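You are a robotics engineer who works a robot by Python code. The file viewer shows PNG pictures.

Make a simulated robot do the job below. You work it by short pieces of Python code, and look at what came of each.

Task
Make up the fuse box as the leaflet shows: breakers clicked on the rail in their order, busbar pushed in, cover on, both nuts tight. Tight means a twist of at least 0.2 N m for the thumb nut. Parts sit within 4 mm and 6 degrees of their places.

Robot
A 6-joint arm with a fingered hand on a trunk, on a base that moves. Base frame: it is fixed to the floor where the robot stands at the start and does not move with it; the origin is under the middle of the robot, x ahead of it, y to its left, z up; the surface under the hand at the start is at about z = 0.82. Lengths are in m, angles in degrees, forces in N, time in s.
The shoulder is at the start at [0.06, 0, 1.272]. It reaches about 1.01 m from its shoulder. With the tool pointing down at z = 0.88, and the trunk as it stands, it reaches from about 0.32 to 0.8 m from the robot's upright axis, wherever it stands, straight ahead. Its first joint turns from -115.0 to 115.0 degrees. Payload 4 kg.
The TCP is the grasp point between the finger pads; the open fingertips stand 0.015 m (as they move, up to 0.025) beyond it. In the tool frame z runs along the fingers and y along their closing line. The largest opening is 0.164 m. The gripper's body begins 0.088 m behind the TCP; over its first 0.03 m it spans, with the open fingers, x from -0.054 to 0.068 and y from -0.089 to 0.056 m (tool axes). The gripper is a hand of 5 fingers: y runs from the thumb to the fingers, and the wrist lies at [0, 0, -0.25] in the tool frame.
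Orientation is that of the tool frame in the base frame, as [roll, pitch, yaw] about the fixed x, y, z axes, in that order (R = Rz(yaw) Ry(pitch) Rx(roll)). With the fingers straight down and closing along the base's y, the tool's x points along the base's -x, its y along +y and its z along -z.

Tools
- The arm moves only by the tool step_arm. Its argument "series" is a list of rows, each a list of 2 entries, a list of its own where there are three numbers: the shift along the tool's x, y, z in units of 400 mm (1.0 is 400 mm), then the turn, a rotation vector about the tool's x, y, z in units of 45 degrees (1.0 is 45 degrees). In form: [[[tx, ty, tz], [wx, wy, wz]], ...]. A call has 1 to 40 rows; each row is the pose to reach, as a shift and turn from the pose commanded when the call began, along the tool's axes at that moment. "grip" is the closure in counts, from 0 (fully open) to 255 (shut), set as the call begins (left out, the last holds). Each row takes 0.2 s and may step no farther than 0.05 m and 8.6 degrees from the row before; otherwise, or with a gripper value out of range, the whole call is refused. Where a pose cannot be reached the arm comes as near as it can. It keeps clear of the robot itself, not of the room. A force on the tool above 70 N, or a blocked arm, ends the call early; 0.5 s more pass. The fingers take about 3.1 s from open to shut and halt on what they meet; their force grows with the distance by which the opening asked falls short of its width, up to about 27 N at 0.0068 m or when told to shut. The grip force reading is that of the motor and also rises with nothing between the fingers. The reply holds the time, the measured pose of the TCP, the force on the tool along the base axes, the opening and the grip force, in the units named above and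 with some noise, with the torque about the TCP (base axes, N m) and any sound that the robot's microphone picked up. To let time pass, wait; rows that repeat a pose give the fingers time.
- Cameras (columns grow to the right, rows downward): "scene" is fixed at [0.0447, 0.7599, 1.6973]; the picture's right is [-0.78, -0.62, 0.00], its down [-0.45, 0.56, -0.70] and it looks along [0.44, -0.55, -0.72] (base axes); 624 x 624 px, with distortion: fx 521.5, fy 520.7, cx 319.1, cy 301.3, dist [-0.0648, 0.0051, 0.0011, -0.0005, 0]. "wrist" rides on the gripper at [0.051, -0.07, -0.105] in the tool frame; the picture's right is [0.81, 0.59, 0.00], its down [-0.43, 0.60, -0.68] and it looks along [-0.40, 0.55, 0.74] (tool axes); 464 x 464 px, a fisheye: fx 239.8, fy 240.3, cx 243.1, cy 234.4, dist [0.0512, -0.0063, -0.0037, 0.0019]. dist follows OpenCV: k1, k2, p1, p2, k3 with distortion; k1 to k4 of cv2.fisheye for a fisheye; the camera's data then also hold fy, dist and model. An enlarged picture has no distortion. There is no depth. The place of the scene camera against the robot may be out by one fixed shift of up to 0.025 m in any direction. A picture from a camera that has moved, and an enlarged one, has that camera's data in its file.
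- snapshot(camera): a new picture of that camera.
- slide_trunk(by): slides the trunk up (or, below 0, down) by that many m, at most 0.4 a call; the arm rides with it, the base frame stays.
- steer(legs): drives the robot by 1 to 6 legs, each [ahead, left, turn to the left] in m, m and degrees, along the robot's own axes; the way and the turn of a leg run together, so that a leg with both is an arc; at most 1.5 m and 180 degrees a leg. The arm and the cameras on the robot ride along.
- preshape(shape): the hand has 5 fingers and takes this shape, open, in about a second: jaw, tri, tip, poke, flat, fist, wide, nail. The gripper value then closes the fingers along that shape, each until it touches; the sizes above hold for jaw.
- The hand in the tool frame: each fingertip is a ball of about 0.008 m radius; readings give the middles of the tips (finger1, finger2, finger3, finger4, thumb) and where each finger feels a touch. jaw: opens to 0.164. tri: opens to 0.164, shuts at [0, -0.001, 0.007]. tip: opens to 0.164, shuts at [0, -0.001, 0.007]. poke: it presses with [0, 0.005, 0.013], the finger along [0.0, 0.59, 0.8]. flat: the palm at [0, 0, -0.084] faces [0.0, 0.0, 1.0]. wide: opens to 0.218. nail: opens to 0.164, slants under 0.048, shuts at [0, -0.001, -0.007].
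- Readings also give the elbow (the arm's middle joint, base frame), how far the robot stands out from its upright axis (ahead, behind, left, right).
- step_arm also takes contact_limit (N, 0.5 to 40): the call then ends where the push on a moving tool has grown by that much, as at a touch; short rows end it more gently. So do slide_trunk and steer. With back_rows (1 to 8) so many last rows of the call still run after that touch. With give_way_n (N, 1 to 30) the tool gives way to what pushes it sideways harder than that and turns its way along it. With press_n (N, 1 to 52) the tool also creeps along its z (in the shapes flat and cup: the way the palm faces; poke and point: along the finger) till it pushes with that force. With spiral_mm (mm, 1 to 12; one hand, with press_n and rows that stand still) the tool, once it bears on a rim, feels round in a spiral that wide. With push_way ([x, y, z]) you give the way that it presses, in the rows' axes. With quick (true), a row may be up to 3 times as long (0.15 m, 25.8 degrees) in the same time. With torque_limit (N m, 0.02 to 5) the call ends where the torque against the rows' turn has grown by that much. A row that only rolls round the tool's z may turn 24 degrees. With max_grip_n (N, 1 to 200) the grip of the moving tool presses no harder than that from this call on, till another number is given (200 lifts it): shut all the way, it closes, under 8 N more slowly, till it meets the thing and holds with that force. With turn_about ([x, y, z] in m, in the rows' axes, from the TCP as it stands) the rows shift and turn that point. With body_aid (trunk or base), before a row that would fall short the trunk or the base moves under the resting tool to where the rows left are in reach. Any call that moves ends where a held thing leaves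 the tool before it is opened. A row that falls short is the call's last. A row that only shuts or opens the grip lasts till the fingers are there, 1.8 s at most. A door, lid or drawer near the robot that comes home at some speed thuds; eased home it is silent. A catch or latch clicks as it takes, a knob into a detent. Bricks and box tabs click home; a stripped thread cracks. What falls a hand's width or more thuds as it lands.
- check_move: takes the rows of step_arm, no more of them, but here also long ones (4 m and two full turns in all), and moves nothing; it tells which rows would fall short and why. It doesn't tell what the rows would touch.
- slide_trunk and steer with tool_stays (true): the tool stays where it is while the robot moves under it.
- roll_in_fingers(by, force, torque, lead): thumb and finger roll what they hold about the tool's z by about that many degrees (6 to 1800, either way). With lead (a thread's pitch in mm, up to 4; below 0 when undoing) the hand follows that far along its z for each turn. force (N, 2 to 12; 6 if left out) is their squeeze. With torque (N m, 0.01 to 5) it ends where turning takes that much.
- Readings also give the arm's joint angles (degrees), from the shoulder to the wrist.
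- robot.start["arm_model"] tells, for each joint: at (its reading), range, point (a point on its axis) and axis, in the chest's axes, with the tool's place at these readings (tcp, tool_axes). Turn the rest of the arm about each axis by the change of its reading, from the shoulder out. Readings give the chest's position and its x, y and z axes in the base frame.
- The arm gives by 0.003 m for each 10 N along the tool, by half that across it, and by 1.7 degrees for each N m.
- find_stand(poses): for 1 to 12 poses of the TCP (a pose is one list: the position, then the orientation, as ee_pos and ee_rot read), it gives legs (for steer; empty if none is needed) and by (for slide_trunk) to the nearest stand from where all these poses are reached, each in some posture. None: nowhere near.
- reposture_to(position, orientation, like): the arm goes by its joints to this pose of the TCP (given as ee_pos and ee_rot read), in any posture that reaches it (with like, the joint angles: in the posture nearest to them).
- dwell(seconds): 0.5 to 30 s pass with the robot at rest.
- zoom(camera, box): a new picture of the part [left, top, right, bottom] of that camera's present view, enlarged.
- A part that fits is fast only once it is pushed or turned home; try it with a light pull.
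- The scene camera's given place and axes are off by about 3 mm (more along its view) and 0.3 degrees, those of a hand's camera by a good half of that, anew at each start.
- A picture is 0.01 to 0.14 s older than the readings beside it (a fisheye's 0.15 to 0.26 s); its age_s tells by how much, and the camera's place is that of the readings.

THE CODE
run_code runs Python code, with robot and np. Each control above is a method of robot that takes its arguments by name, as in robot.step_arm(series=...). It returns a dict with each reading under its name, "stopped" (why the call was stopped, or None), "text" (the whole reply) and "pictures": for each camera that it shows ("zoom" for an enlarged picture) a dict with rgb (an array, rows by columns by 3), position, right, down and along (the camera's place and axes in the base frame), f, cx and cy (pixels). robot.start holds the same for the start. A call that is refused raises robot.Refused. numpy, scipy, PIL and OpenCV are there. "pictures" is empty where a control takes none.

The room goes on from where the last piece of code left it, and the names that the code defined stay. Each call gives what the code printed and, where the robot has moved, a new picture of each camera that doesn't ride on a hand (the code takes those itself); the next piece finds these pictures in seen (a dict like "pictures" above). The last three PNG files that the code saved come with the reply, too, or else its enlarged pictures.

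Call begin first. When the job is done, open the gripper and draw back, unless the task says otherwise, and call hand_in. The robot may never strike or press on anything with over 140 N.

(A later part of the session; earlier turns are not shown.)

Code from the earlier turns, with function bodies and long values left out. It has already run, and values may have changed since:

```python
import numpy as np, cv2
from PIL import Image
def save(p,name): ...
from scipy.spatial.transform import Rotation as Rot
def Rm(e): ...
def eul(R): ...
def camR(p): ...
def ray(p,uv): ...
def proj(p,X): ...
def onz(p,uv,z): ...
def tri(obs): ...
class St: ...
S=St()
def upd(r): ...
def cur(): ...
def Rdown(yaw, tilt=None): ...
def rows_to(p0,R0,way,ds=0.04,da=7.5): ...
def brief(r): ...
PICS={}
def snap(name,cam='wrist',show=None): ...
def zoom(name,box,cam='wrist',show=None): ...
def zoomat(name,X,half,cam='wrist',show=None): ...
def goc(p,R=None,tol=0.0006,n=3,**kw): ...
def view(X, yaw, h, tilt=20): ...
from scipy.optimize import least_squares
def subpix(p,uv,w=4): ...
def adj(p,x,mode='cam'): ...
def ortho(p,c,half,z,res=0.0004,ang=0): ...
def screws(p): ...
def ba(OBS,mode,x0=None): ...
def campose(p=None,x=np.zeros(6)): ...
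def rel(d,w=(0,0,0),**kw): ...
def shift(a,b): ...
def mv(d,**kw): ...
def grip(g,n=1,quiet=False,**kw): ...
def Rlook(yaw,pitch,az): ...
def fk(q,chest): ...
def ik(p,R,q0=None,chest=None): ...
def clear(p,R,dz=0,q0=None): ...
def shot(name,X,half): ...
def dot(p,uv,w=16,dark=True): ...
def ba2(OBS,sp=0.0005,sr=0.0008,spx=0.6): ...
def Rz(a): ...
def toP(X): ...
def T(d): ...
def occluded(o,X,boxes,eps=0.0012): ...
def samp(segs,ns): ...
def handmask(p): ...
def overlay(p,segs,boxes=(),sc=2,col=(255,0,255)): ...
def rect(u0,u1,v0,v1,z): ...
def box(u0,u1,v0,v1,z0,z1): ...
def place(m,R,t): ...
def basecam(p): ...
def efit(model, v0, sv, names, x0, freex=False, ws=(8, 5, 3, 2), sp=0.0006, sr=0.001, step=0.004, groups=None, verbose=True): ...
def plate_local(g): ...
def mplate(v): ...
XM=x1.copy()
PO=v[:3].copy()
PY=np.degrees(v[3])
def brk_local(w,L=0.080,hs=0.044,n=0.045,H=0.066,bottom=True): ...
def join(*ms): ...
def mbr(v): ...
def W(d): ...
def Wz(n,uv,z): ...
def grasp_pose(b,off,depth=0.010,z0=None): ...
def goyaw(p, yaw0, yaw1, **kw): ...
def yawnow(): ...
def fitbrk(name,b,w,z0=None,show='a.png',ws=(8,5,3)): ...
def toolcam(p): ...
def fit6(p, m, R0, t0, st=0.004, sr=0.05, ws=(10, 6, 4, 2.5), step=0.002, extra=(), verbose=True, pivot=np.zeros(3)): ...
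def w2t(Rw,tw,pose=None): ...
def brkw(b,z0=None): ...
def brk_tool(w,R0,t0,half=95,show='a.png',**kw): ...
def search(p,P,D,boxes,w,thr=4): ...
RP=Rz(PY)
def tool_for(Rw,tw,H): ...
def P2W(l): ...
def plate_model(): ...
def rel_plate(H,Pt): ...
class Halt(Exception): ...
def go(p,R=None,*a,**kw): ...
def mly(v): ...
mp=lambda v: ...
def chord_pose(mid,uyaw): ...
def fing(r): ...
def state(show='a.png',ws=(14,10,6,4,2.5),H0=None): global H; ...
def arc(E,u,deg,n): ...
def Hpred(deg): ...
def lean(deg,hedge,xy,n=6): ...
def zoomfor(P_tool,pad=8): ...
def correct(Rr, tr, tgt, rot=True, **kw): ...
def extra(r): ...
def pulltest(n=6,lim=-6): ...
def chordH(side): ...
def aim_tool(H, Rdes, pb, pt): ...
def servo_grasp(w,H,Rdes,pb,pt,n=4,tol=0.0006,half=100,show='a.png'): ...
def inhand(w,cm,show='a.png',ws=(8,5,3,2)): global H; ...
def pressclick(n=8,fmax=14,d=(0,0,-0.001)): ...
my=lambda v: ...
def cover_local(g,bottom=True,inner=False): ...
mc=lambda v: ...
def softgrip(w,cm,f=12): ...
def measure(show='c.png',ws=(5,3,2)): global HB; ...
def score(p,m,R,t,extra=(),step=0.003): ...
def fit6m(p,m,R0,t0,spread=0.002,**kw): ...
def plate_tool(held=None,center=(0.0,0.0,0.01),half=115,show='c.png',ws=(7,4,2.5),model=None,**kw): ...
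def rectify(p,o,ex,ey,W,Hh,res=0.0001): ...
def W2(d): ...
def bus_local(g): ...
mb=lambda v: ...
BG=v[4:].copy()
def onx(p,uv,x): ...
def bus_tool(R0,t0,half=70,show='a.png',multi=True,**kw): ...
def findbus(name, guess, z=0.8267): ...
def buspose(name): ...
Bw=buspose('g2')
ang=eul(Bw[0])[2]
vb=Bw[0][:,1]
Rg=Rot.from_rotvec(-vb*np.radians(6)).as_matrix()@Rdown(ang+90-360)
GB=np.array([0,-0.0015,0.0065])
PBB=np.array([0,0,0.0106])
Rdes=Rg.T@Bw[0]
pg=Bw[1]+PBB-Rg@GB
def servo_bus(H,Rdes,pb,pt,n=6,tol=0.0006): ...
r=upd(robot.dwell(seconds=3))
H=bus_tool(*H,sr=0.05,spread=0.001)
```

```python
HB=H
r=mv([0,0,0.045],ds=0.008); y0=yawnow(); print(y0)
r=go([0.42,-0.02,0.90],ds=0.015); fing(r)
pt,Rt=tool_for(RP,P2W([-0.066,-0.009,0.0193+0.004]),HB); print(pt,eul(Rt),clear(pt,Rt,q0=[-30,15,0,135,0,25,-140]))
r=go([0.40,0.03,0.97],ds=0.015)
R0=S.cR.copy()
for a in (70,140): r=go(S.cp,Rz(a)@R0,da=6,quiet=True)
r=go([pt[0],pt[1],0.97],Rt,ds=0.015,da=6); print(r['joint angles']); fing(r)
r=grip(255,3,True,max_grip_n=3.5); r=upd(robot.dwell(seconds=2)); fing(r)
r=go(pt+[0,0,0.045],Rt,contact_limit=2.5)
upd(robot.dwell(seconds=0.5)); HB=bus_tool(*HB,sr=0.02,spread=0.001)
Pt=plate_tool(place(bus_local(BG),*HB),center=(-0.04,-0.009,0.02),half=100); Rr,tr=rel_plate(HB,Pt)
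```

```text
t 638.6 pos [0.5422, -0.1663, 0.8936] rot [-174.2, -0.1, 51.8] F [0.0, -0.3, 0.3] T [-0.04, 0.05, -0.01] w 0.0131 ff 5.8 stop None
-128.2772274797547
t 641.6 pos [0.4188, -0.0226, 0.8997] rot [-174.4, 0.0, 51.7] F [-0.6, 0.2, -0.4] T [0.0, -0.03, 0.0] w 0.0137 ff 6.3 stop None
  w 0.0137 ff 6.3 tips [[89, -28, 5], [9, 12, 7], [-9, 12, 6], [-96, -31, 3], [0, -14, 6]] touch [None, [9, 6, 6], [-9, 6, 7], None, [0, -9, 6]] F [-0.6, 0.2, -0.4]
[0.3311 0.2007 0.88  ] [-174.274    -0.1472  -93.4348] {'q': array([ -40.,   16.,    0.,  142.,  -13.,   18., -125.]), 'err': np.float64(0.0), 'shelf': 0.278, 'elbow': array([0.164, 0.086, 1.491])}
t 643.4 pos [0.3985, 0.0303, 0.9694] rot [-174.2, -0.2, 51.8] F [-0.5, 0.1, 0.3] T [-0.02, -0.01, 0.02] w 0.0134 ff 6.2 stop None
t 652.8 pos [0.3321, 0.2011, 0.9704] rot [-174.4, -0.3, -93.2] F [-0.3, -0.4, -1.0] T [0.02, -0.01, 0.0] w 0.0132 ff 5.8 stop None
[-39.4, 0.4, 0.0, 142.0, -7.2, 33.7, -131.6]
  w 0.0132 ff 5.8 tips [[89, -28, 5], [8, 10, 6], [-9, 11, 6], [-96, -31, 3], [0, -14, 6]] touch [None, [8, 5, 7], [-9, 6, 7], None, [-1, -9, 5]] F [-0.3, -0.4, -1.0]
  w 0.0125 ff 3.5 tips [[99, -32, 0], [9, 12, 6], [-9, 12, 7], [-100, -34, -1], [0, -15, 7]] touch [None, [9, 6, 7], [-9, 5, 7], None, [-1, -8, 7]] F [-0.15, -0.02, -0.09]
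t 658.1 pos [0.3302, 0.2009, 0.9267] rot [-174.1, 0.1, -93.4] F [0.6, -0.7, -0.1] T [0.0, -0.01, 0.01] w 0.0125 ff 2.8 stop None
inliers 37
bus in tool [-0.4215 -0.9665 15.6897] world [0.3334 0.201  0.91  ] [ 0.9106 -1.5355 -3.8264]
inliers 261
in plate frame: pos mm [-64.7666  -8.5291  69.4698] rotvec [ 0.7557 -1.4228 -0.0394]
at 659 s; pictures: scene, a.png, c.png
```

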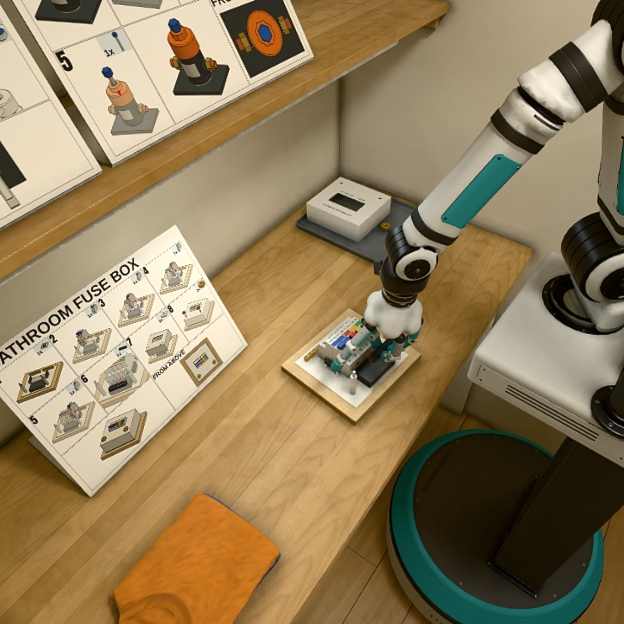

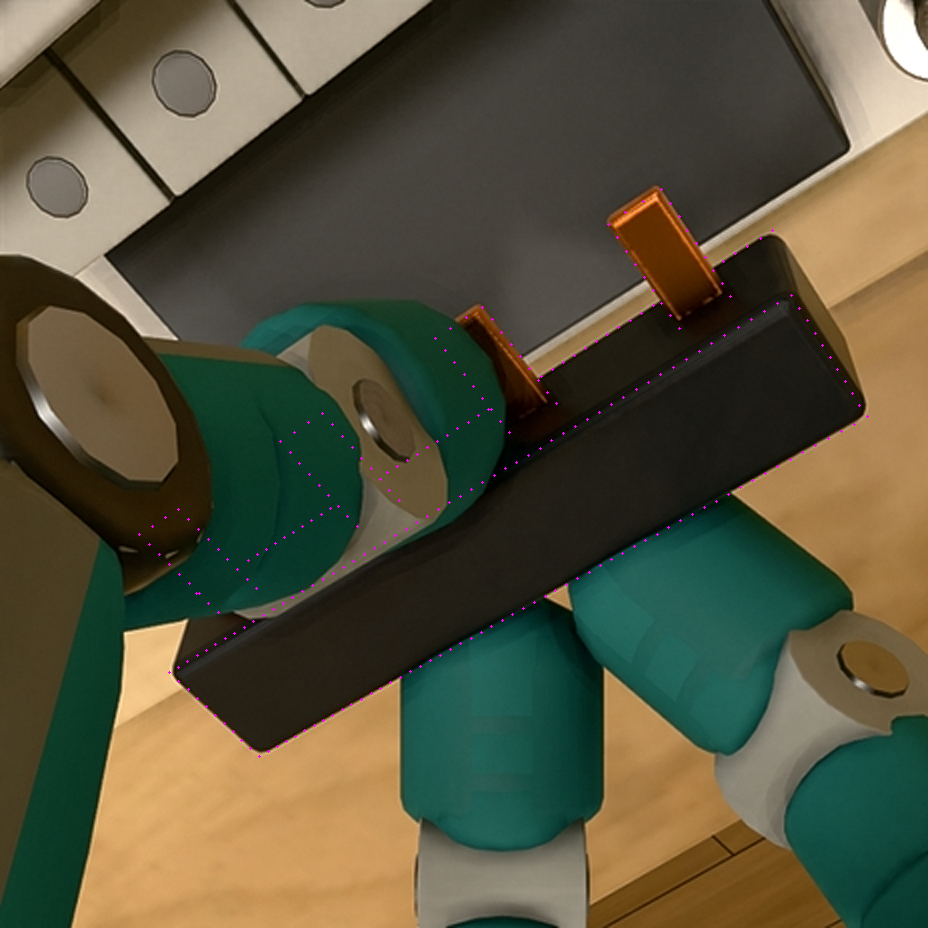

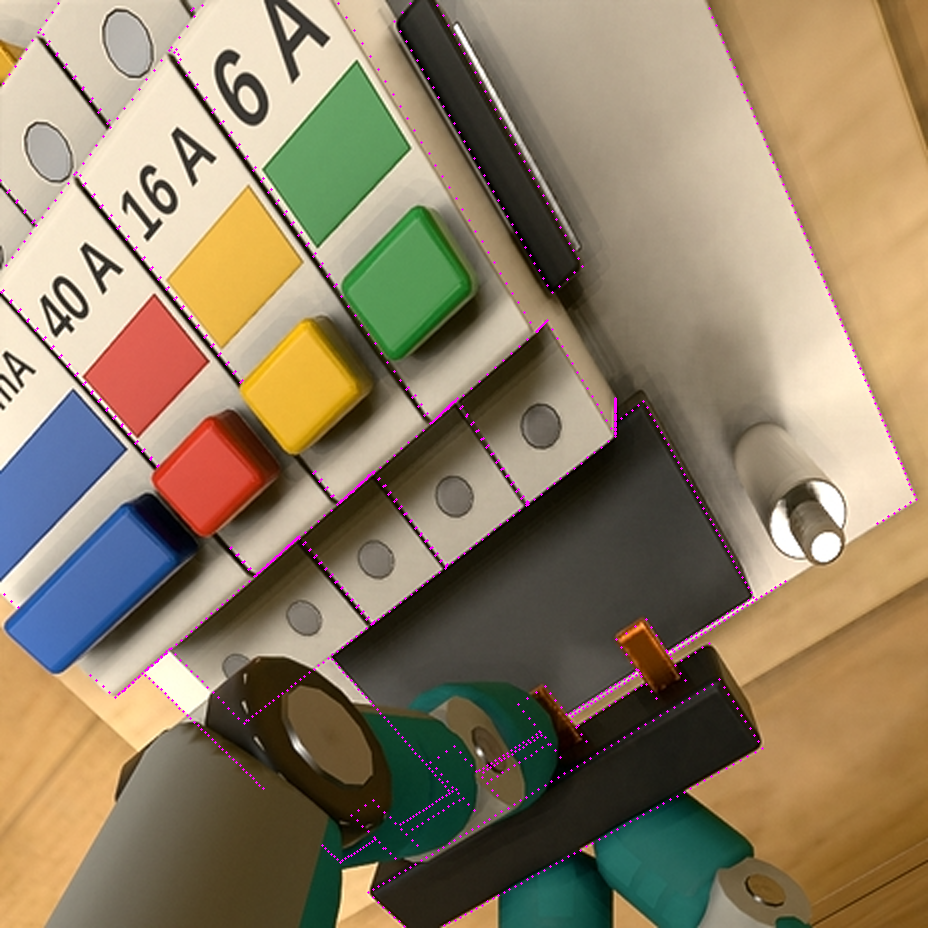

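```python
def bmeasure(show='c.png'):
    global HB
    upd(robot.dwell(seconds=0.5)); HB=bus_tool(*HB,sr=0.01,st=0.001,spread=0.0005,show=None,ws=(6,4,2.5))
    Pt=plate_tool(place(bus_local(BG),*HB),center=(-0.04,-0.009,0.02),half=110,show=show); return rel_plate(HB,Pt)
r=correct(Rr,tr,[-0.0665,-0.009,0.035],rot=False,contact_limit=2); Rr,tr=bmeasure(None); fing(S.last)
r=correct(Rr,tr,[-0.0665,-0.009,0.0235],rot=False,contact_limit=2); Rr,tr=bmeasure(); fing(S.last)
zoom('sc',[310,290,430,410],'scene','a.png')
```

```text
t 660.4 pos [0.3291, 0.2004, 0.8908] rot [-174.1, 0.1, -93.4] F [0.2, 0.6, -0.3] T [0.0, 0.02, 0.0] w 0.0125 ff 3.8 stop None
inliers 27
bus in tool [-0.4514 -1.0738 15.7693] world [0.3317 0.2007 0.8755] [ 1.06   -1.9526 -3.8952]
inliers 165
in plate frame: pos mm [-68.0129  -8.8742  34.2997] rotvec [ 1.1582 -1.6439 -0.3039]
  w 0.0125 ff 3.7 tips [[99, -32, 0], [9, 12, 6], [-9, 12, 7], [-100, -34, -1], [0, -15, 7]] touch [None, [9, 5, 6], [-9, 5, 8], None, [-1, -8, 7]] F [0.18, 0.18, -0.31]
t 661.7 pos [0.3309, 0.2008, 0.8805] rot [-174.2, 0.1, -93.4] F [0.7, 0.8, 0.0] T [-0.01, -0.02, 0.01] w 0.0125 ff 3.3 stop None
inliers 29
bus in tool [-0.4838 -1.0937 15.8444] world [0.3333 0.2005 0.8646] [ 1.2124 -2.2458 -3.9303]
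inliers 180
in plate frame: pos mm [-65.5138  -8.952   23.5833] rotvec [ 1.3191 -2.1301 -0.2417]
  w 0.0125 ff 3.4 tips [[99, -32, 0], [9, 12, 6], [-9, 12, 7], [-100, -34, -1], [0, -15, 7]] touch [None, [10, 5, 7], [-9, 5, 7], None, [-1, -9, 7]] F [0.08, 0.03, 0.34]
at 662 s; pictures: scene, c.png, a.png
```

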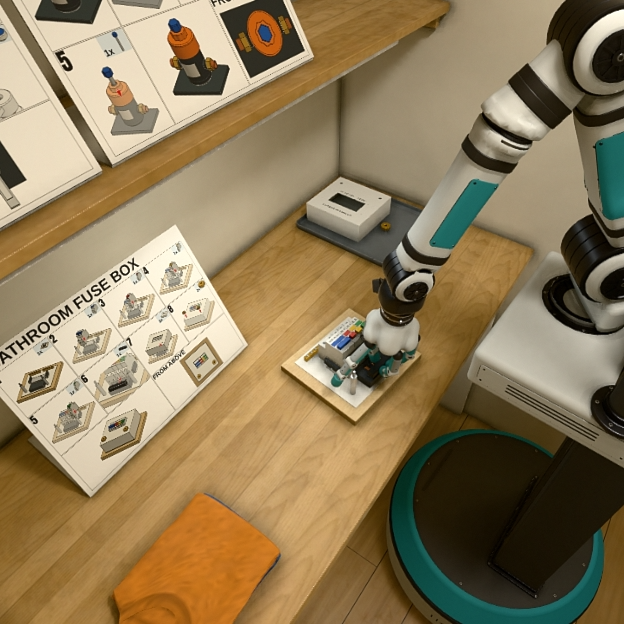

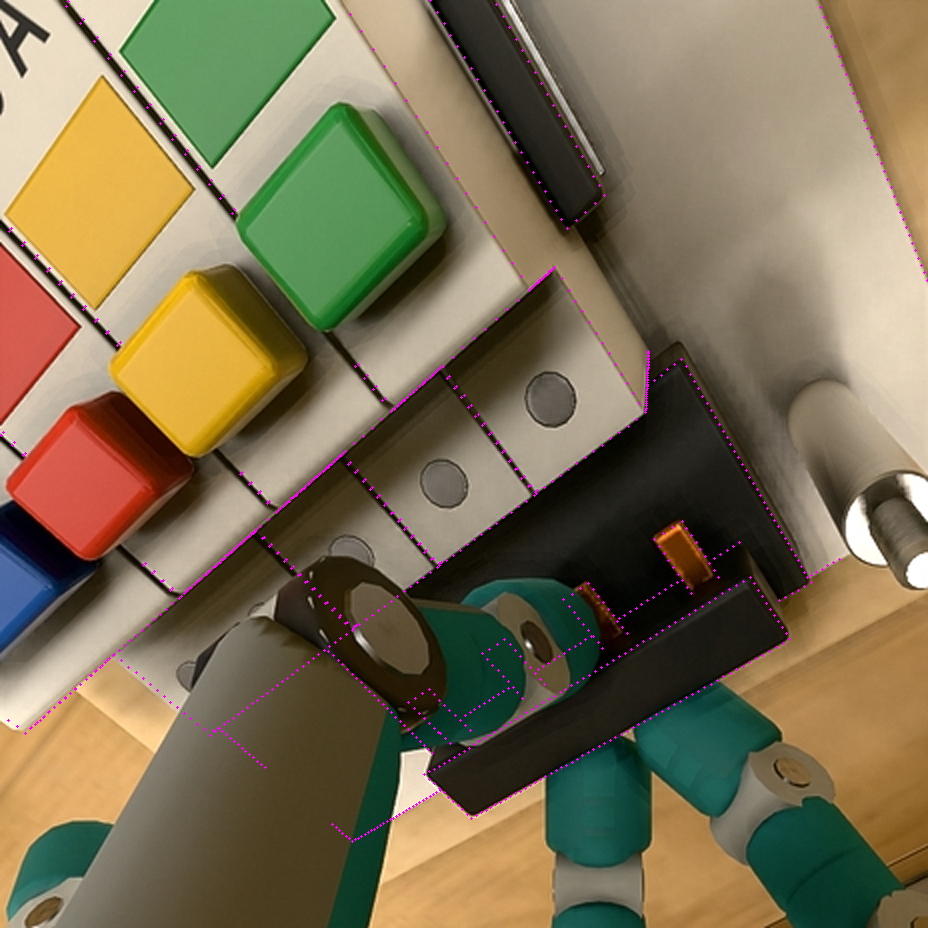

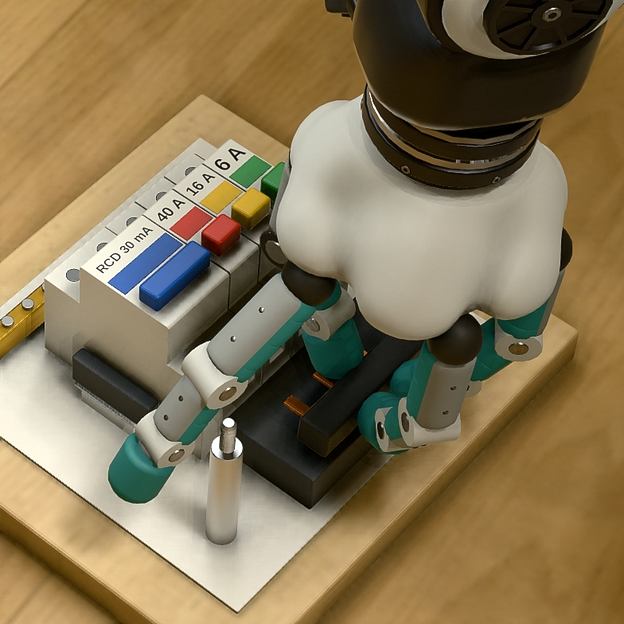

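```python
mv([0,0,-0.002],quiet=True)
for i in range(7):
    r=mv([0,0,-0.0008],hold=3,quiet=True); print(r['ee_pos'],r['mean force'])
    if r['mean force'][2]>0.7: break
Rr,tr=bmeasure(None)
r=grip(220,3,True); r=upd(robot.dwell(seconds=1)); fing(r); print(extra(r))
mv([0,0,0.012],ds=0.003,contact_limit=2); mv(RP@[-0.005,0,0.075],ds=0.01,contact_limit=3)
go([0.36,0.2,0.985],Rdown(10),quiet=True,max_grip_n=200); go([0.36,0.2,0.985],Rdown(-60),quiet=True,grip=150); go([0.315,0.2,0.95],Rdown(PY-90)); upd(robot.dwell(seconds=0.5))
Pt=plate_tool(center=(-0.04,0,0.02),half=90,show=None)
HB=bus_tool(Pt[0]@Rr,Pt[1]+Pt[0]@np.r_[tr[:2],0.0193],sr=0.01,spread=0.001); Rr,tr=rel_plate(HB,Pt)
```

```text
[0.331, 0.2004, 0.8772] [-0.19, 0.06, -0.05]
[0.332, 0.1991, 0.877] [0.15, 0.16, -0.36]
[0.3306, 0.2002, 0.8755] [0.09, -0.1, -0.16]
[0.3303, 0.2006, 0.875] [0.66, -0.29, 1.97]
inliers 28
bus in tool [-0.4214 -1.6576 15.4341] world [0.3338 0.2004 0.8599] [ 1.2339 -2.2384 -4.2777]
inliers 172
in plate frame: pos mm [-65.0732  -9.1082  18.9029] rotvec [ 1.2146 -2.0925 -0.5643]
  w 0.0219 ff 0.1 tips [[99, -32, 0], [11, 16, 7], [-12, 15, 7], [-99, -33, -1], [1, -20, 7]] touch [None, None, None, None, [0, -18, 10]] F [0.02, -0.06, 0.46]
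[]
t 671.0 pos [0.3306, 0.1991, 0.8865] rot [-174.1, 0.2, -93.3] F [0.0, 0.5, -0.4] T [-0.01, 0.02, 0.01] w 0.0223 ff 0.0 stop None
t 674.5 pos [0.3265, 0.1999, 0.9638] rot [-174.1, 0.2, -93.3] F [0.4, -0.9, -0.5] T [-0.02, 0.02, 0.01] w 0.0223 ff 0.1 stop None
t 680.7 pos [0.3166, 0.1984, 0.9493] rot [179.9, -0.1, 85.9] F [0.6, 0.5, -1.0] T [0.02, 0.02, 0.04] w 0.0668 ff 0.0 stop None
inliers 369
inliers 42
bus in tool [ 1.7403 20.0963 88.3643] world [0.3357 0.1999 0.8614] [ 0.7601 -0.7229 -3.8443]
in plate frame: pos mm [-62.3953 -10.1261  18.2782] rotvec [ 0.9931 -0.9046 -0.2287]
at 681 s; pictures: scene, a.png
```

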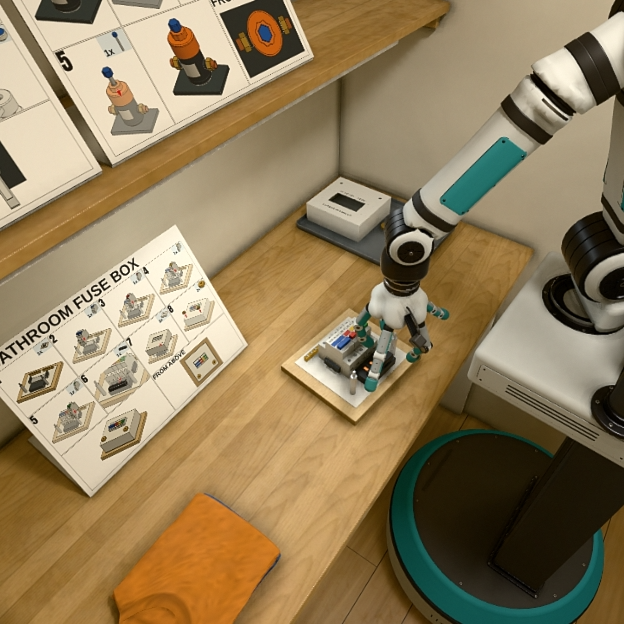

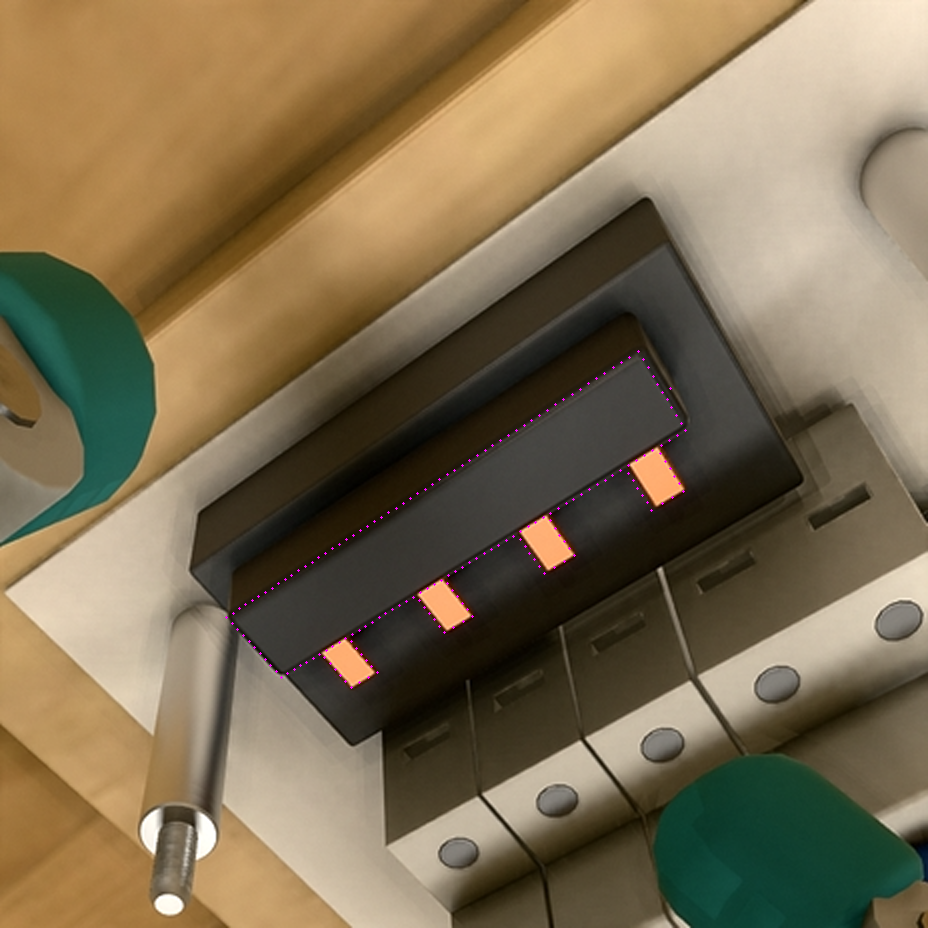

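```python
def bus_on_block(g,half=75,show='a.png'):
    Pt=plate_tool(center=(-0.04,0,0.02),half=100,show=None)
    c=proj(toolcam(PICS['w1']),Pt[1]+Pt[0]@[g[0]+0.008,g[1],0.028])[0]; c=np.clip(c,half,464-half)
    p=toolcam(zoom('g',[c[0]-half,c[1]-half,c[0]+half,c[1]+half])); m=bus_local(BG); ex=place(plate_model(),*Pt)[1]
    m=(m[0]+[(np.array([-BG[0]/2,-BG[1],0]),np.array([-BG[0]/2,BG[1],0]))],m[1])
    ns=[max(3,int(np.linalg.norm(b-a)/0.0015)) for a,b in m[0]]; Pl,Dl=samp(m[0],ns); best=None
    pose=lambda z:(Pt[0]@Rz(np.degrees(z[2])),Pt[1]+Pt[0]@[z[0],z[1],0.0193])
    for du in (0,-0.002,0.002):
        z=np.array([g[0]+du,g[1],np.radians(g[2])]); z0=z.copy()
        for w in (10,6,4,2.5):
            R,t=pose(z); ok,tg,nn=search(p,Pl@R.T+t,Dl@R.T,place(m,R,t)[1]+ex,w)
            def f(z):
                R,t=pose(z); e=((proj(p,Pl[ok]@R.T+t)-tg[ok])*nn[ok]).sum(1)
                return np.r_[np.sign(e)*np.sqrt(np.log1p((e/(0.25*w))**2))*0.25*w,(z-z0)/[0.003,0.002,0.03]]
            z=least_squares(f,z,x_scale=0.001).x
        s=score(p,m,*pose(z),ex,0.0015)
        if best is None or s>best[0]: best=(s,z)
    z=best[1]
    if show: Image.fromarray(overlay(p,*place(m,*pose(z)))).save(show)
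    tips=[(Pt[0].T@(np.array(x)-Pt[1])*1000).round(1) for x in S.last['fingertips']]
    print('inl',best[0],'bus u,v,yaw',z[0]*1000,z[1]*1000,np.degrees(z[2]),'tips',tips[1],tips[2],tips[4]); return np.array([z[0],z[1],np.degrees(z[2])]),np.array(tips)/1000
g,tips=bus_on_block([-0.063,-0.0097,0],show=None)
Rp=Rot.from_rotvec(-RP[:,1]*np.radians(8)).as_matrix()@Rdown(PY-90); print(RP.T@Rp[:,2])
FP=np.array([0,0.020,0.0065])
pp=P2W([g[0]-0.00665-0.008-0.006,g[1],0.0278])-Rp@FP; print(pp,clear(pp,Rp),clear(pp,Rp,0.08))
```

```text
inliers 387
inl 87 bus u,v,yaw -63.06827493053073 -9.415138698179286 -0.7247551157119811 tips [-48.7  11.6  99.5] [-48.9 -36.2 100.7] [-124.4  -11.9   99.4]
[ 0.1392  0.     -0.9903]
[0.2949 0.2028 0.8734] {'q': array([-46.,  15.,  -0., 148., -27.,  14.,  75.]), 'err': np.float64(0.0), 'shelf': 0.316, 'elbow': array([0.15 , 0.092, 1.495])} {'q': array([-46.,  32.,   0., 144.,  76.,  -6., -27.]), 'err': np.float64(0.0), 'shelf': 0.291, 'elbow': array([0.215, 0.159, 1.522])}
at 681 s; pictures: 909_zoom.png, 910_zoom.png
```

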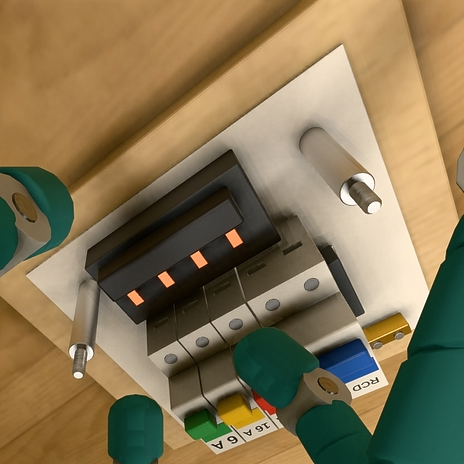

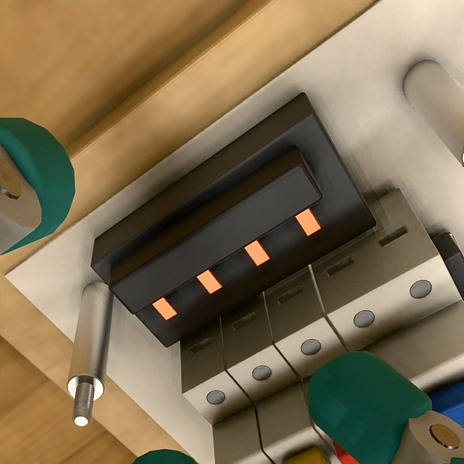

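```python
Rp=Rot.from_rotvec(-RP[:,1]*np.radians(4)).as_matrix()@Rdown(PY-90); FP=np.array([0,0.0168,0.0065])
pp=P2W([g[0]-0.00665-0.008-0.004,-0.009,0.0282])-Rp@FP; print(pp,clear(pp,Rp))
r=go(pp+[0,0,0.04],Rp,grip=213,ds=0.02); r=upd(robot.dwell(seconds=1)); print(r['joint angles'])
g,tips=bus_on_block(g,show=None)
tgt=np.array([g[0]-0.00665-0.008-0.0035,-0.009,0.0278]); e=tgt-(tips[1]+tips[2])/2
r=mv(RP@e,contact_limit=2); upd(robot.dwell(seconds=0.5)); print(r['joint angles'])
g,tips=bus_on_block(g)
```

```text
[0.3005 0.2029 0.8755] {'q': array([-42.,  16.,  -0., 145., -10.,  17.,  56.]), 'err': np.float64(0.0), 'shelf': 0.297, 'elbow': array([0.158, 0.09 , 1.494])}
t 682.1 pos [0.2992, 0.2044, 0.914] rot [176.2, -0.3, 86.1] F [-0.1, 0.2, -0.4] T [-0.03, 0.01, 0.03] w 0.0324 ff 2.1 stop None
[-42.3, 7.3, 0.0, 145.9, -6.2, 24.1, 51.8]
inliers 235
inl 54 bus u,v,yaw -66.53922185229915 -9.221989063105559 -0.20793891966359657 tips [-81.8   4.4  67. ] [-82.5 -20.3  66.7] [-120.9   -7.8   65.9]
t 685.0 pos [0.2993, 0.2055, 0.877] rot [176.2, -0.3, 86.1] F [-0.5, -0.3, -0.2] T [-0.02, -0.01, -0.01] w 0.0271 ff 0.0 stop None
[-42.5, 14.8, 0.0, 145.5, -8.8, 17.0, 54.7]
inliers 174
inl 28 bus u,v,yaw -63.15032528549086 -9.279518616346035 -0.7155028238040025 tips [-82.2   5.1  28. ] [-82.9 -19.6  27.9] [-121.4   -7.1   27. ]
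at 685 s; pictures: scene, a.png
```

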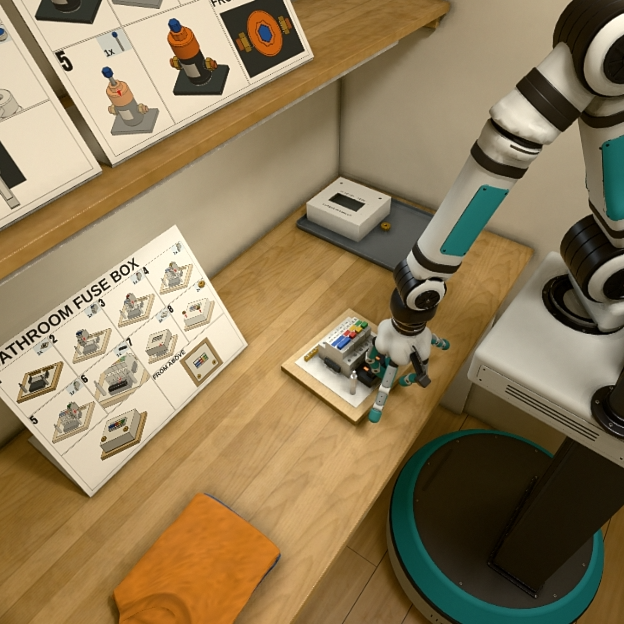

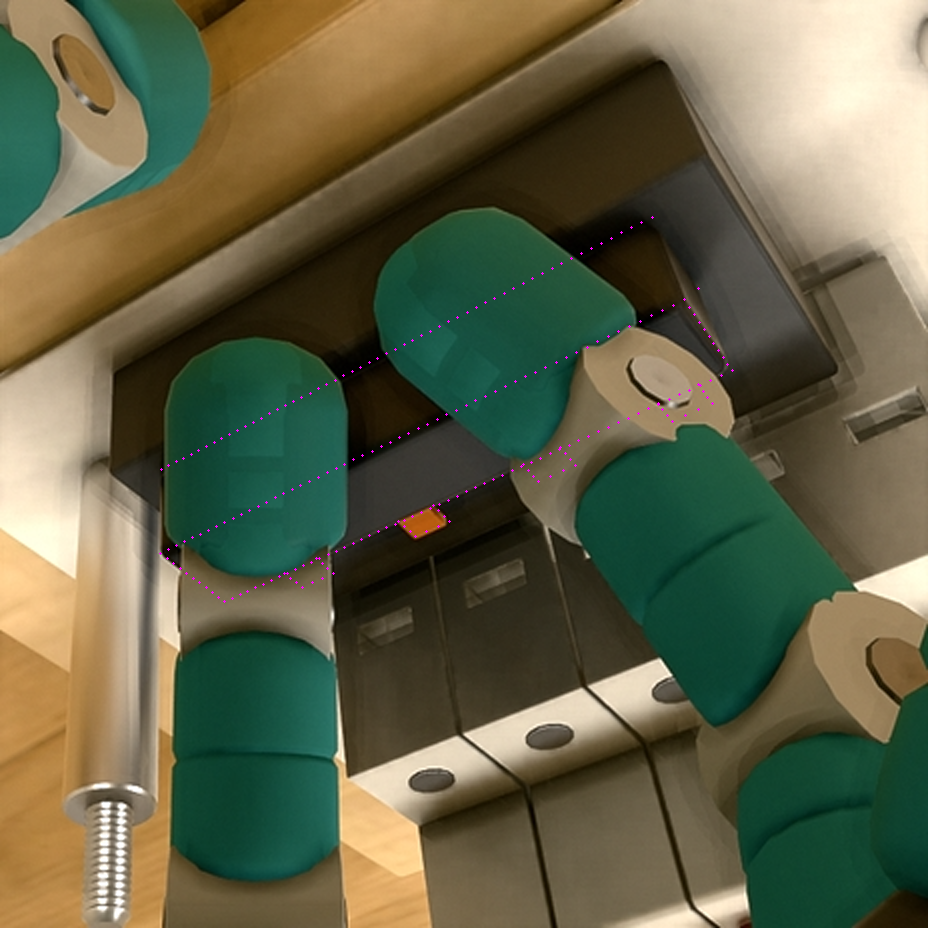

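```python
mv(RP@[0,-0.0017,-0.0008],quiet=True)
r=mv(RP@[0.016,0,0],ds=0.002,contact_limit=3); fing(r); upd(robot.dwell(seconds=0.5))
g,tips=bus_on_block([g[0]+0.0125,g[1],0])
zoom('sc',[330,320,410,400],'scene','b.png')
```

```text
t 688.0 pos [0.3125, 0.2004, 0.8755] rot [175.9, 0.2, 86.1] F [0.5, 0.4, -0.1] T [-0.01, -0.01, -0.01] w 0.0271 ff 0.0 stop None
  w 0.0271 ff 0.0 tips [[112, -36, -10], [12, 17, 8], [-12, 16, 8], [-113, -36, -11], [0, -22, 6]] touch [] F [0.5, 0.4, -0.1]
inliers 164
inl 38 bus u,v,yaw -49.36314014807557 -9.852872350586114 -0.5164908126215081 tips [-68.7   0.8  27. ] [-69.3 -23.9  27. ] [-107.8  -11.5   26. ]
at 689 s; pictures: scene, a.png, b.png
```

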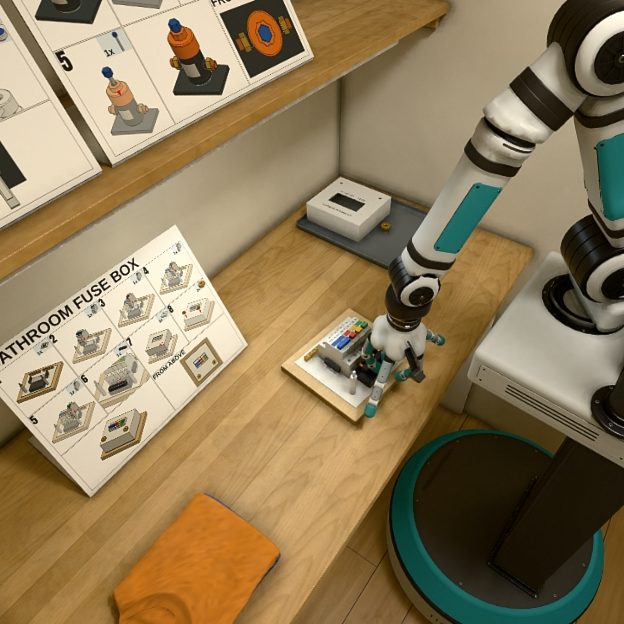

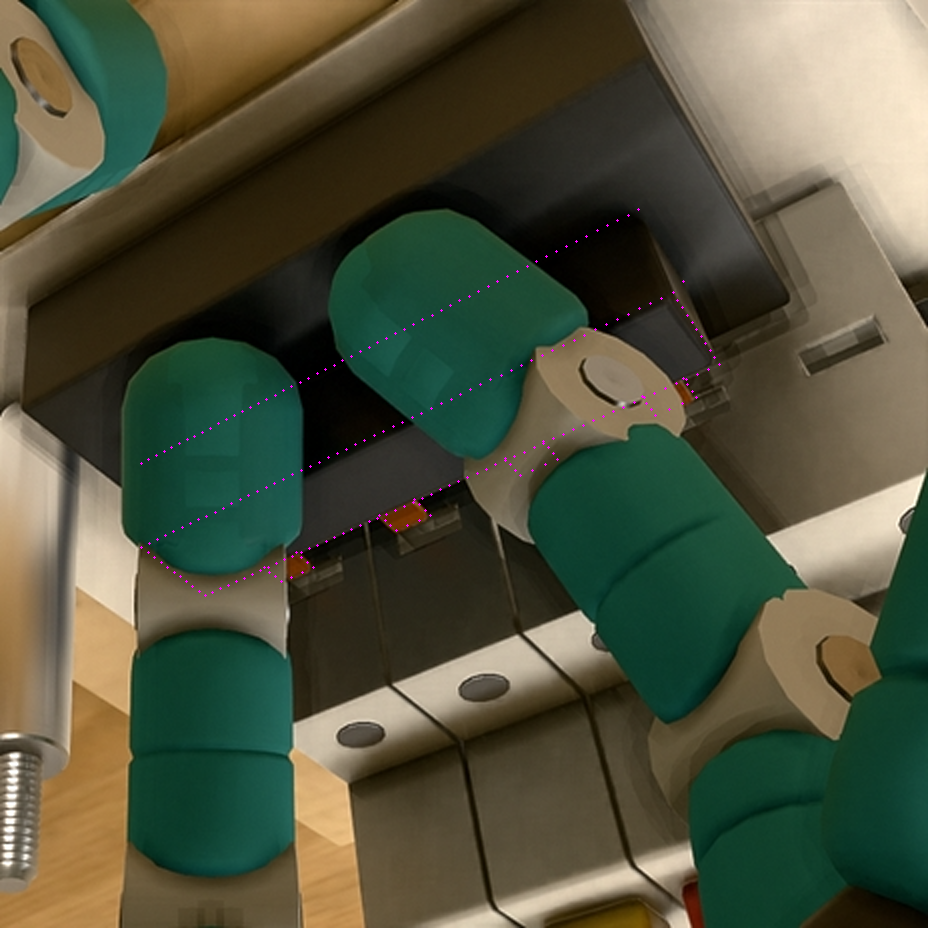

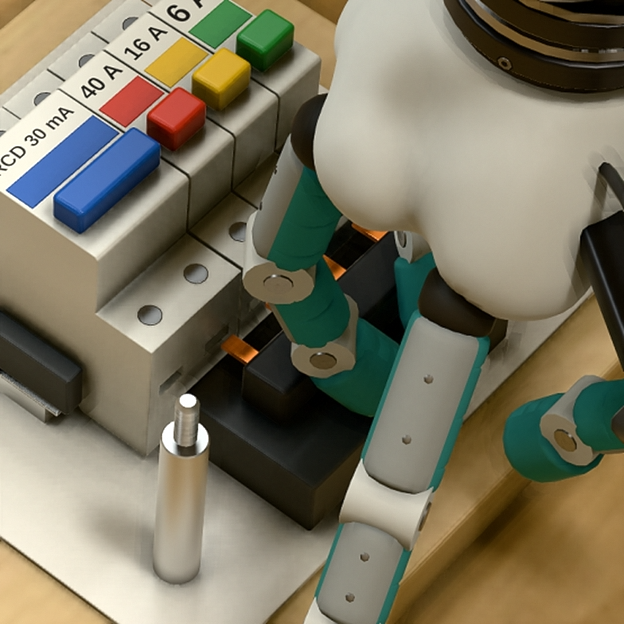

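```python
r=mv(RP@[0.002,0.001,0],hold=2,quiet=True)
for i in range(12):
    r=mv(RP@[0.0015,0,0],hold=2,quiet=True); F=RP.T@np.array(r['mean force']); print(i,r['ee_pos'],F.round(1),np.array(r['fingertips'])[[1,2],1],extra(r))
    if F[0]<-8 or extra(r): break
g,tips=bus_on_block([min(-0.0357,g[0]+0.002+0.0015*(i+1)-0.002),-0.009,0])
zoom('sc',[330,320,410,400],'scene','b.png')
```

```text
0 [0.3165, 0.1999, 0.8742] [-0.   0.4 -0.2] [0.0169 0.0163] []
1 [0.3192, 0.2001, 0.875] [-0.1 -0.1  0.3] [0.0169 0.0163] []
2 [0.3186, 0.1999, 0.8748] [ 0.2 -0.2  0.3] [0.0169 0.0163] []
3 [0.3197, 0.1993, 0.8745] [-0.4  0.1  0.2] [0.0169 0.0163] []
4 [0.3231, 0.2001, 0.8747] [-0.1  0.2 -0.1] [0.0169 0.0163] []
5 [0.3236, 0.2004, 0.8752] [ 0.2  0.1 -0.1] [0.0169 0.0163] []
6 [0.3253, 0.2, 0.8748] [-0.5  0.3 -0.2] [0.0169 0.0163] []
7 [0.3262, 0.1994, 0.875] [-0.7  0.1  0.4] [0.017  0.0174] []
8 [0.3269, 0.2002, 0.8768] [-2.6  0.   1.8] [0.0163 0.0161] []
9 [0.3274, 0.2001, 0.8772] [-5.1  0.3  2.4] [0.0163 0.0162] []
10 [0.3273, 0.2, 0.8772] [-7.5  0.9  5.2] [0.0163 0.0172] []
11 [0.3284, 0.1991, 0.8768] [-10.9   1.6   5.2] [0.0152 0.016 ] []
inliers 158
inl 15 bus u,v,yaw -35.23995049633332 -9.58497855616596 0.2761182966647158 tips [-53.4   2.   29.9] [-52.7 -23.5  29.4] [-90.8 -11.1  26.9]
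at 699 s; pictures: scene, a.png, b.png
```

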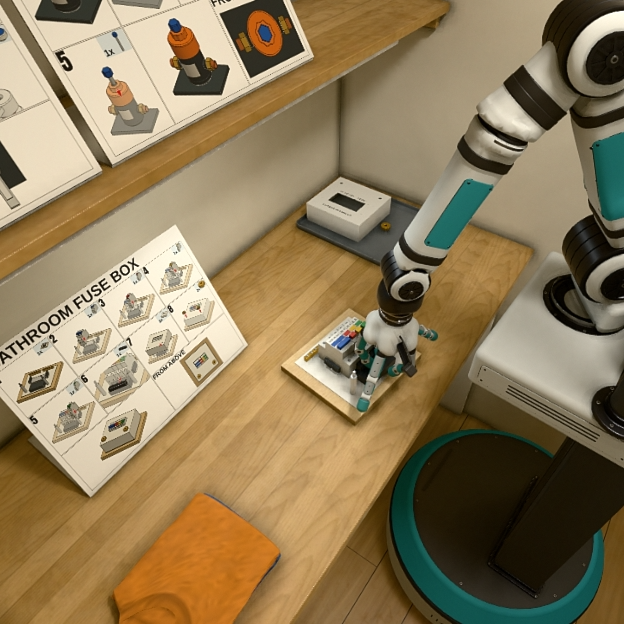

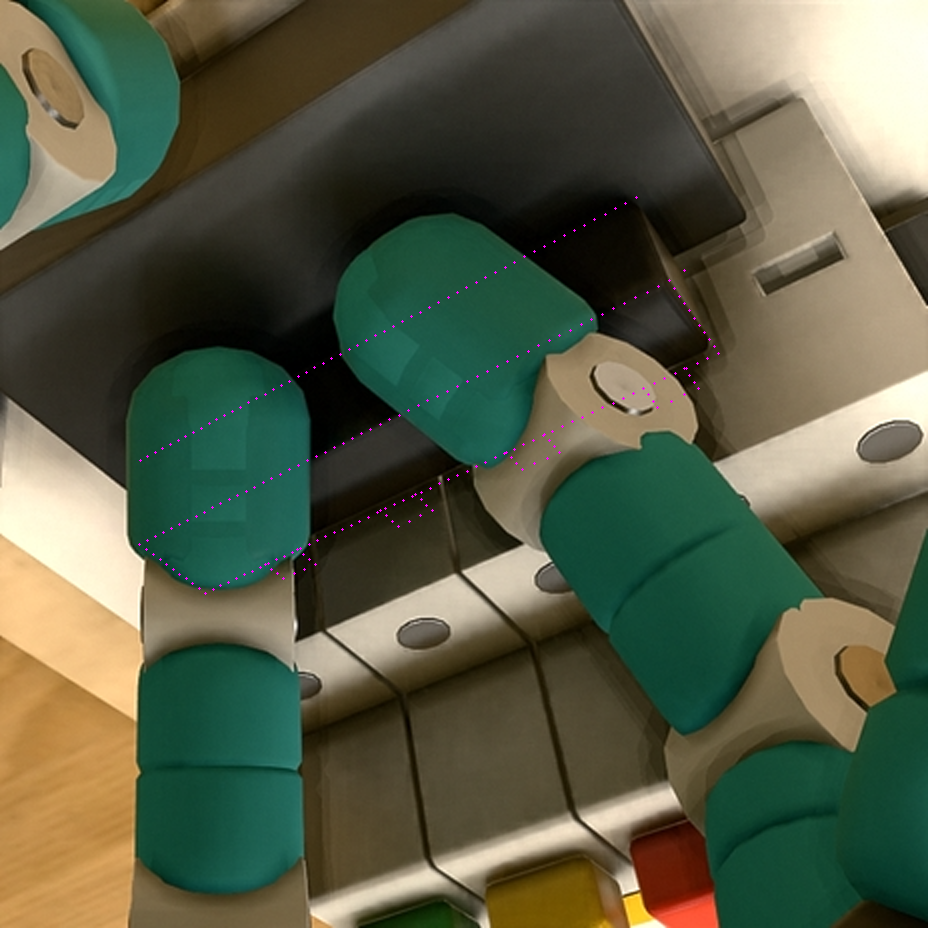

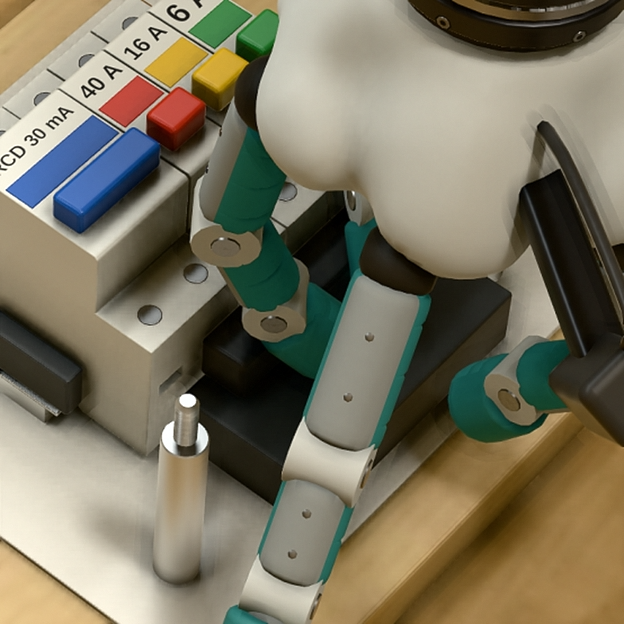

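```python
ref=PICS['sc']['rgb'].copy()
def plateshift():
    p=zoom('sc2',[330,320,410,400],'scene'); return shift(ref[380:620,20:240].copy(),p['rgb'][380:620,20:240].copy()).round(1)
for i in range(6):
    r=mv(RP@[0.001,0,-0.0003],hold=2,quiet=True); F=RP.T@np.array(r['mean force']); ps=plateshift(); print(i,r['ee_pos'],F.round(1),np.array(r['fingertips'])[[1,2],1],extra(r),ps)
    if F[0]<-19 or extra(r) or np.abs(ps).max()>2: break
save(PICS['sc2'],'b.png')
```

```text
0 [0.3295, 0.1986, 0.8775] [-14.2   1.3   7.7] [0.0165 0.0169] [] [ 0.1 -0.4]
1 [0.3294, 0.1982, 0.8777] [-16.7   1.6  11.6] [0.0167 0.0176] [] [ 0.2 -0.4]
2 [0.3297, 0.1981, 0.8778] [-18.    1.4  11.4] [0.0153 0.0156] [] [ 0.3 -0.2]
3 [0.3293, 0.1977, 0.8789] [-18.7   2.4  11.2] [0.016  0.0171] [] [2.4 2. ]
at 703 s; pictures: scene, b.png
```

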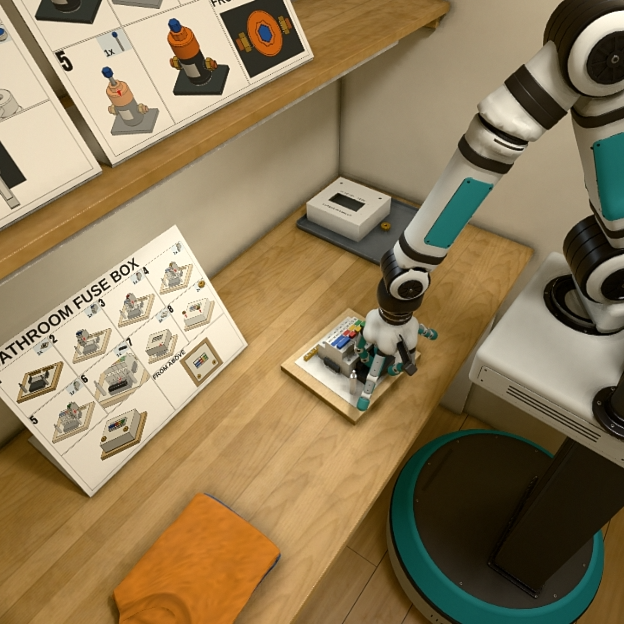

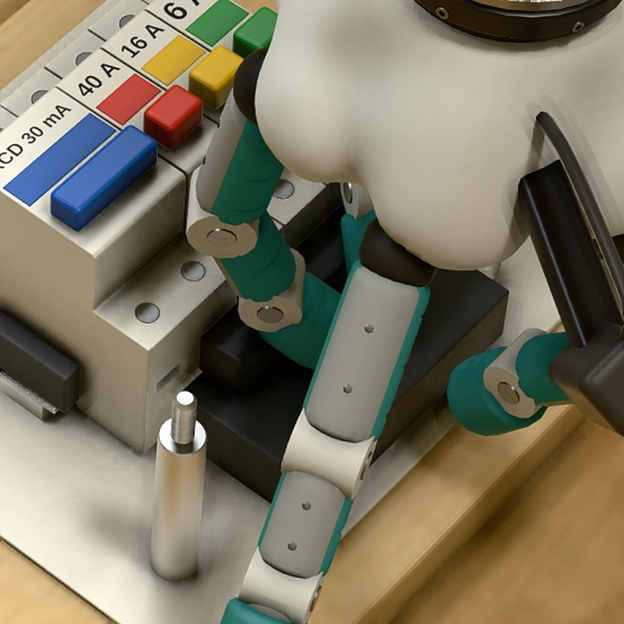

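```python
r=mv(RP@[-0.016,0,0.002],ds=0.002); print(extra(r)); r=mv(RP@[0,0,0.07],ds=0.015); grip(90,2,True)
names=[]
for i,(p,yw) in enumerate([((0.345,0.205,0.955),-58),((0.42,0.17,0.955),-120),((0.41,0.19,0.955),10)]):
    go([p[0],p[1],0.975],Rdown(yw),quiet=True); go(p,Rdown(yw),quiet=True); upd(robot.dwell(seconds=0.5))
    shot('k%d'%i,P2W([-0.035,-0.009,0.03]),55); shot('kw%d'%i,P2W([-0.01,0,0.02]),115); names+=['k%d'%i,'kw%d'%i]
def mall(v):
    R=Rz(np.degrees(v[3])); return place(join(plate_model(),place(bus_local(BG),Rot.from_rotvec(v[7:10]).as_matrix(),v[4:7])),R,v[:3])
v,_,Q,sd=efit(mall,np.r_[PO+[0.001,0,0],np.radians(PY),-0.0357,-0.0095,0.0193,0,0,0],[.003,.003,.001,.02,.002,.002,.001,.02,.02,.02],names,XM,ws=(8,5,3),groups={n:n[-1] for n in names},step=0.004)
print((v[:3]-PO)*1000,np.degrees(v[3])-PY,v[4:7]*1000,np.degrees(v[7:]),sd[:10]*1000)
for i,f in enumerate('abc'): Image.fromarray(cv2.resize(PICS['k%d'%i]['rgb'],None,fx=2,fy=2,interpolation=cv2.INTER_CUBIC)).save(f+'.png')
```

```text
t 705.4 pos [0.3203, 0.1999, 0.8775] rot [176.0, -0.1, 86.2] F [-0.9, -0.6, -0.4] T [0.04, -0.02, 0.01] w 0.0278 ff 0.0 stop None
[]
t 706.9 pos [0.3198, 0.1986, 0.9464] rot [176.0, -0.1, 86.2] F [-0.9, -0.8, -0.4] T [0.02, -0.02, 0.01] w 0.0279 ff 0.1 stop None
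pts 1325 rms 0.44
[ 1.4325  0.6376 -0.3042] 0.1591822559943532 [-35.835   -9.3519  18.1932] [0.0357 1.3586 0.3259] [0.3547 0.3562 0.3337 0.7317 0.1316 0.1145 0.1066 5.0904 9.6195 2.1163]
at 720 s; pictures: scene, a.png, b.png, c.png
```

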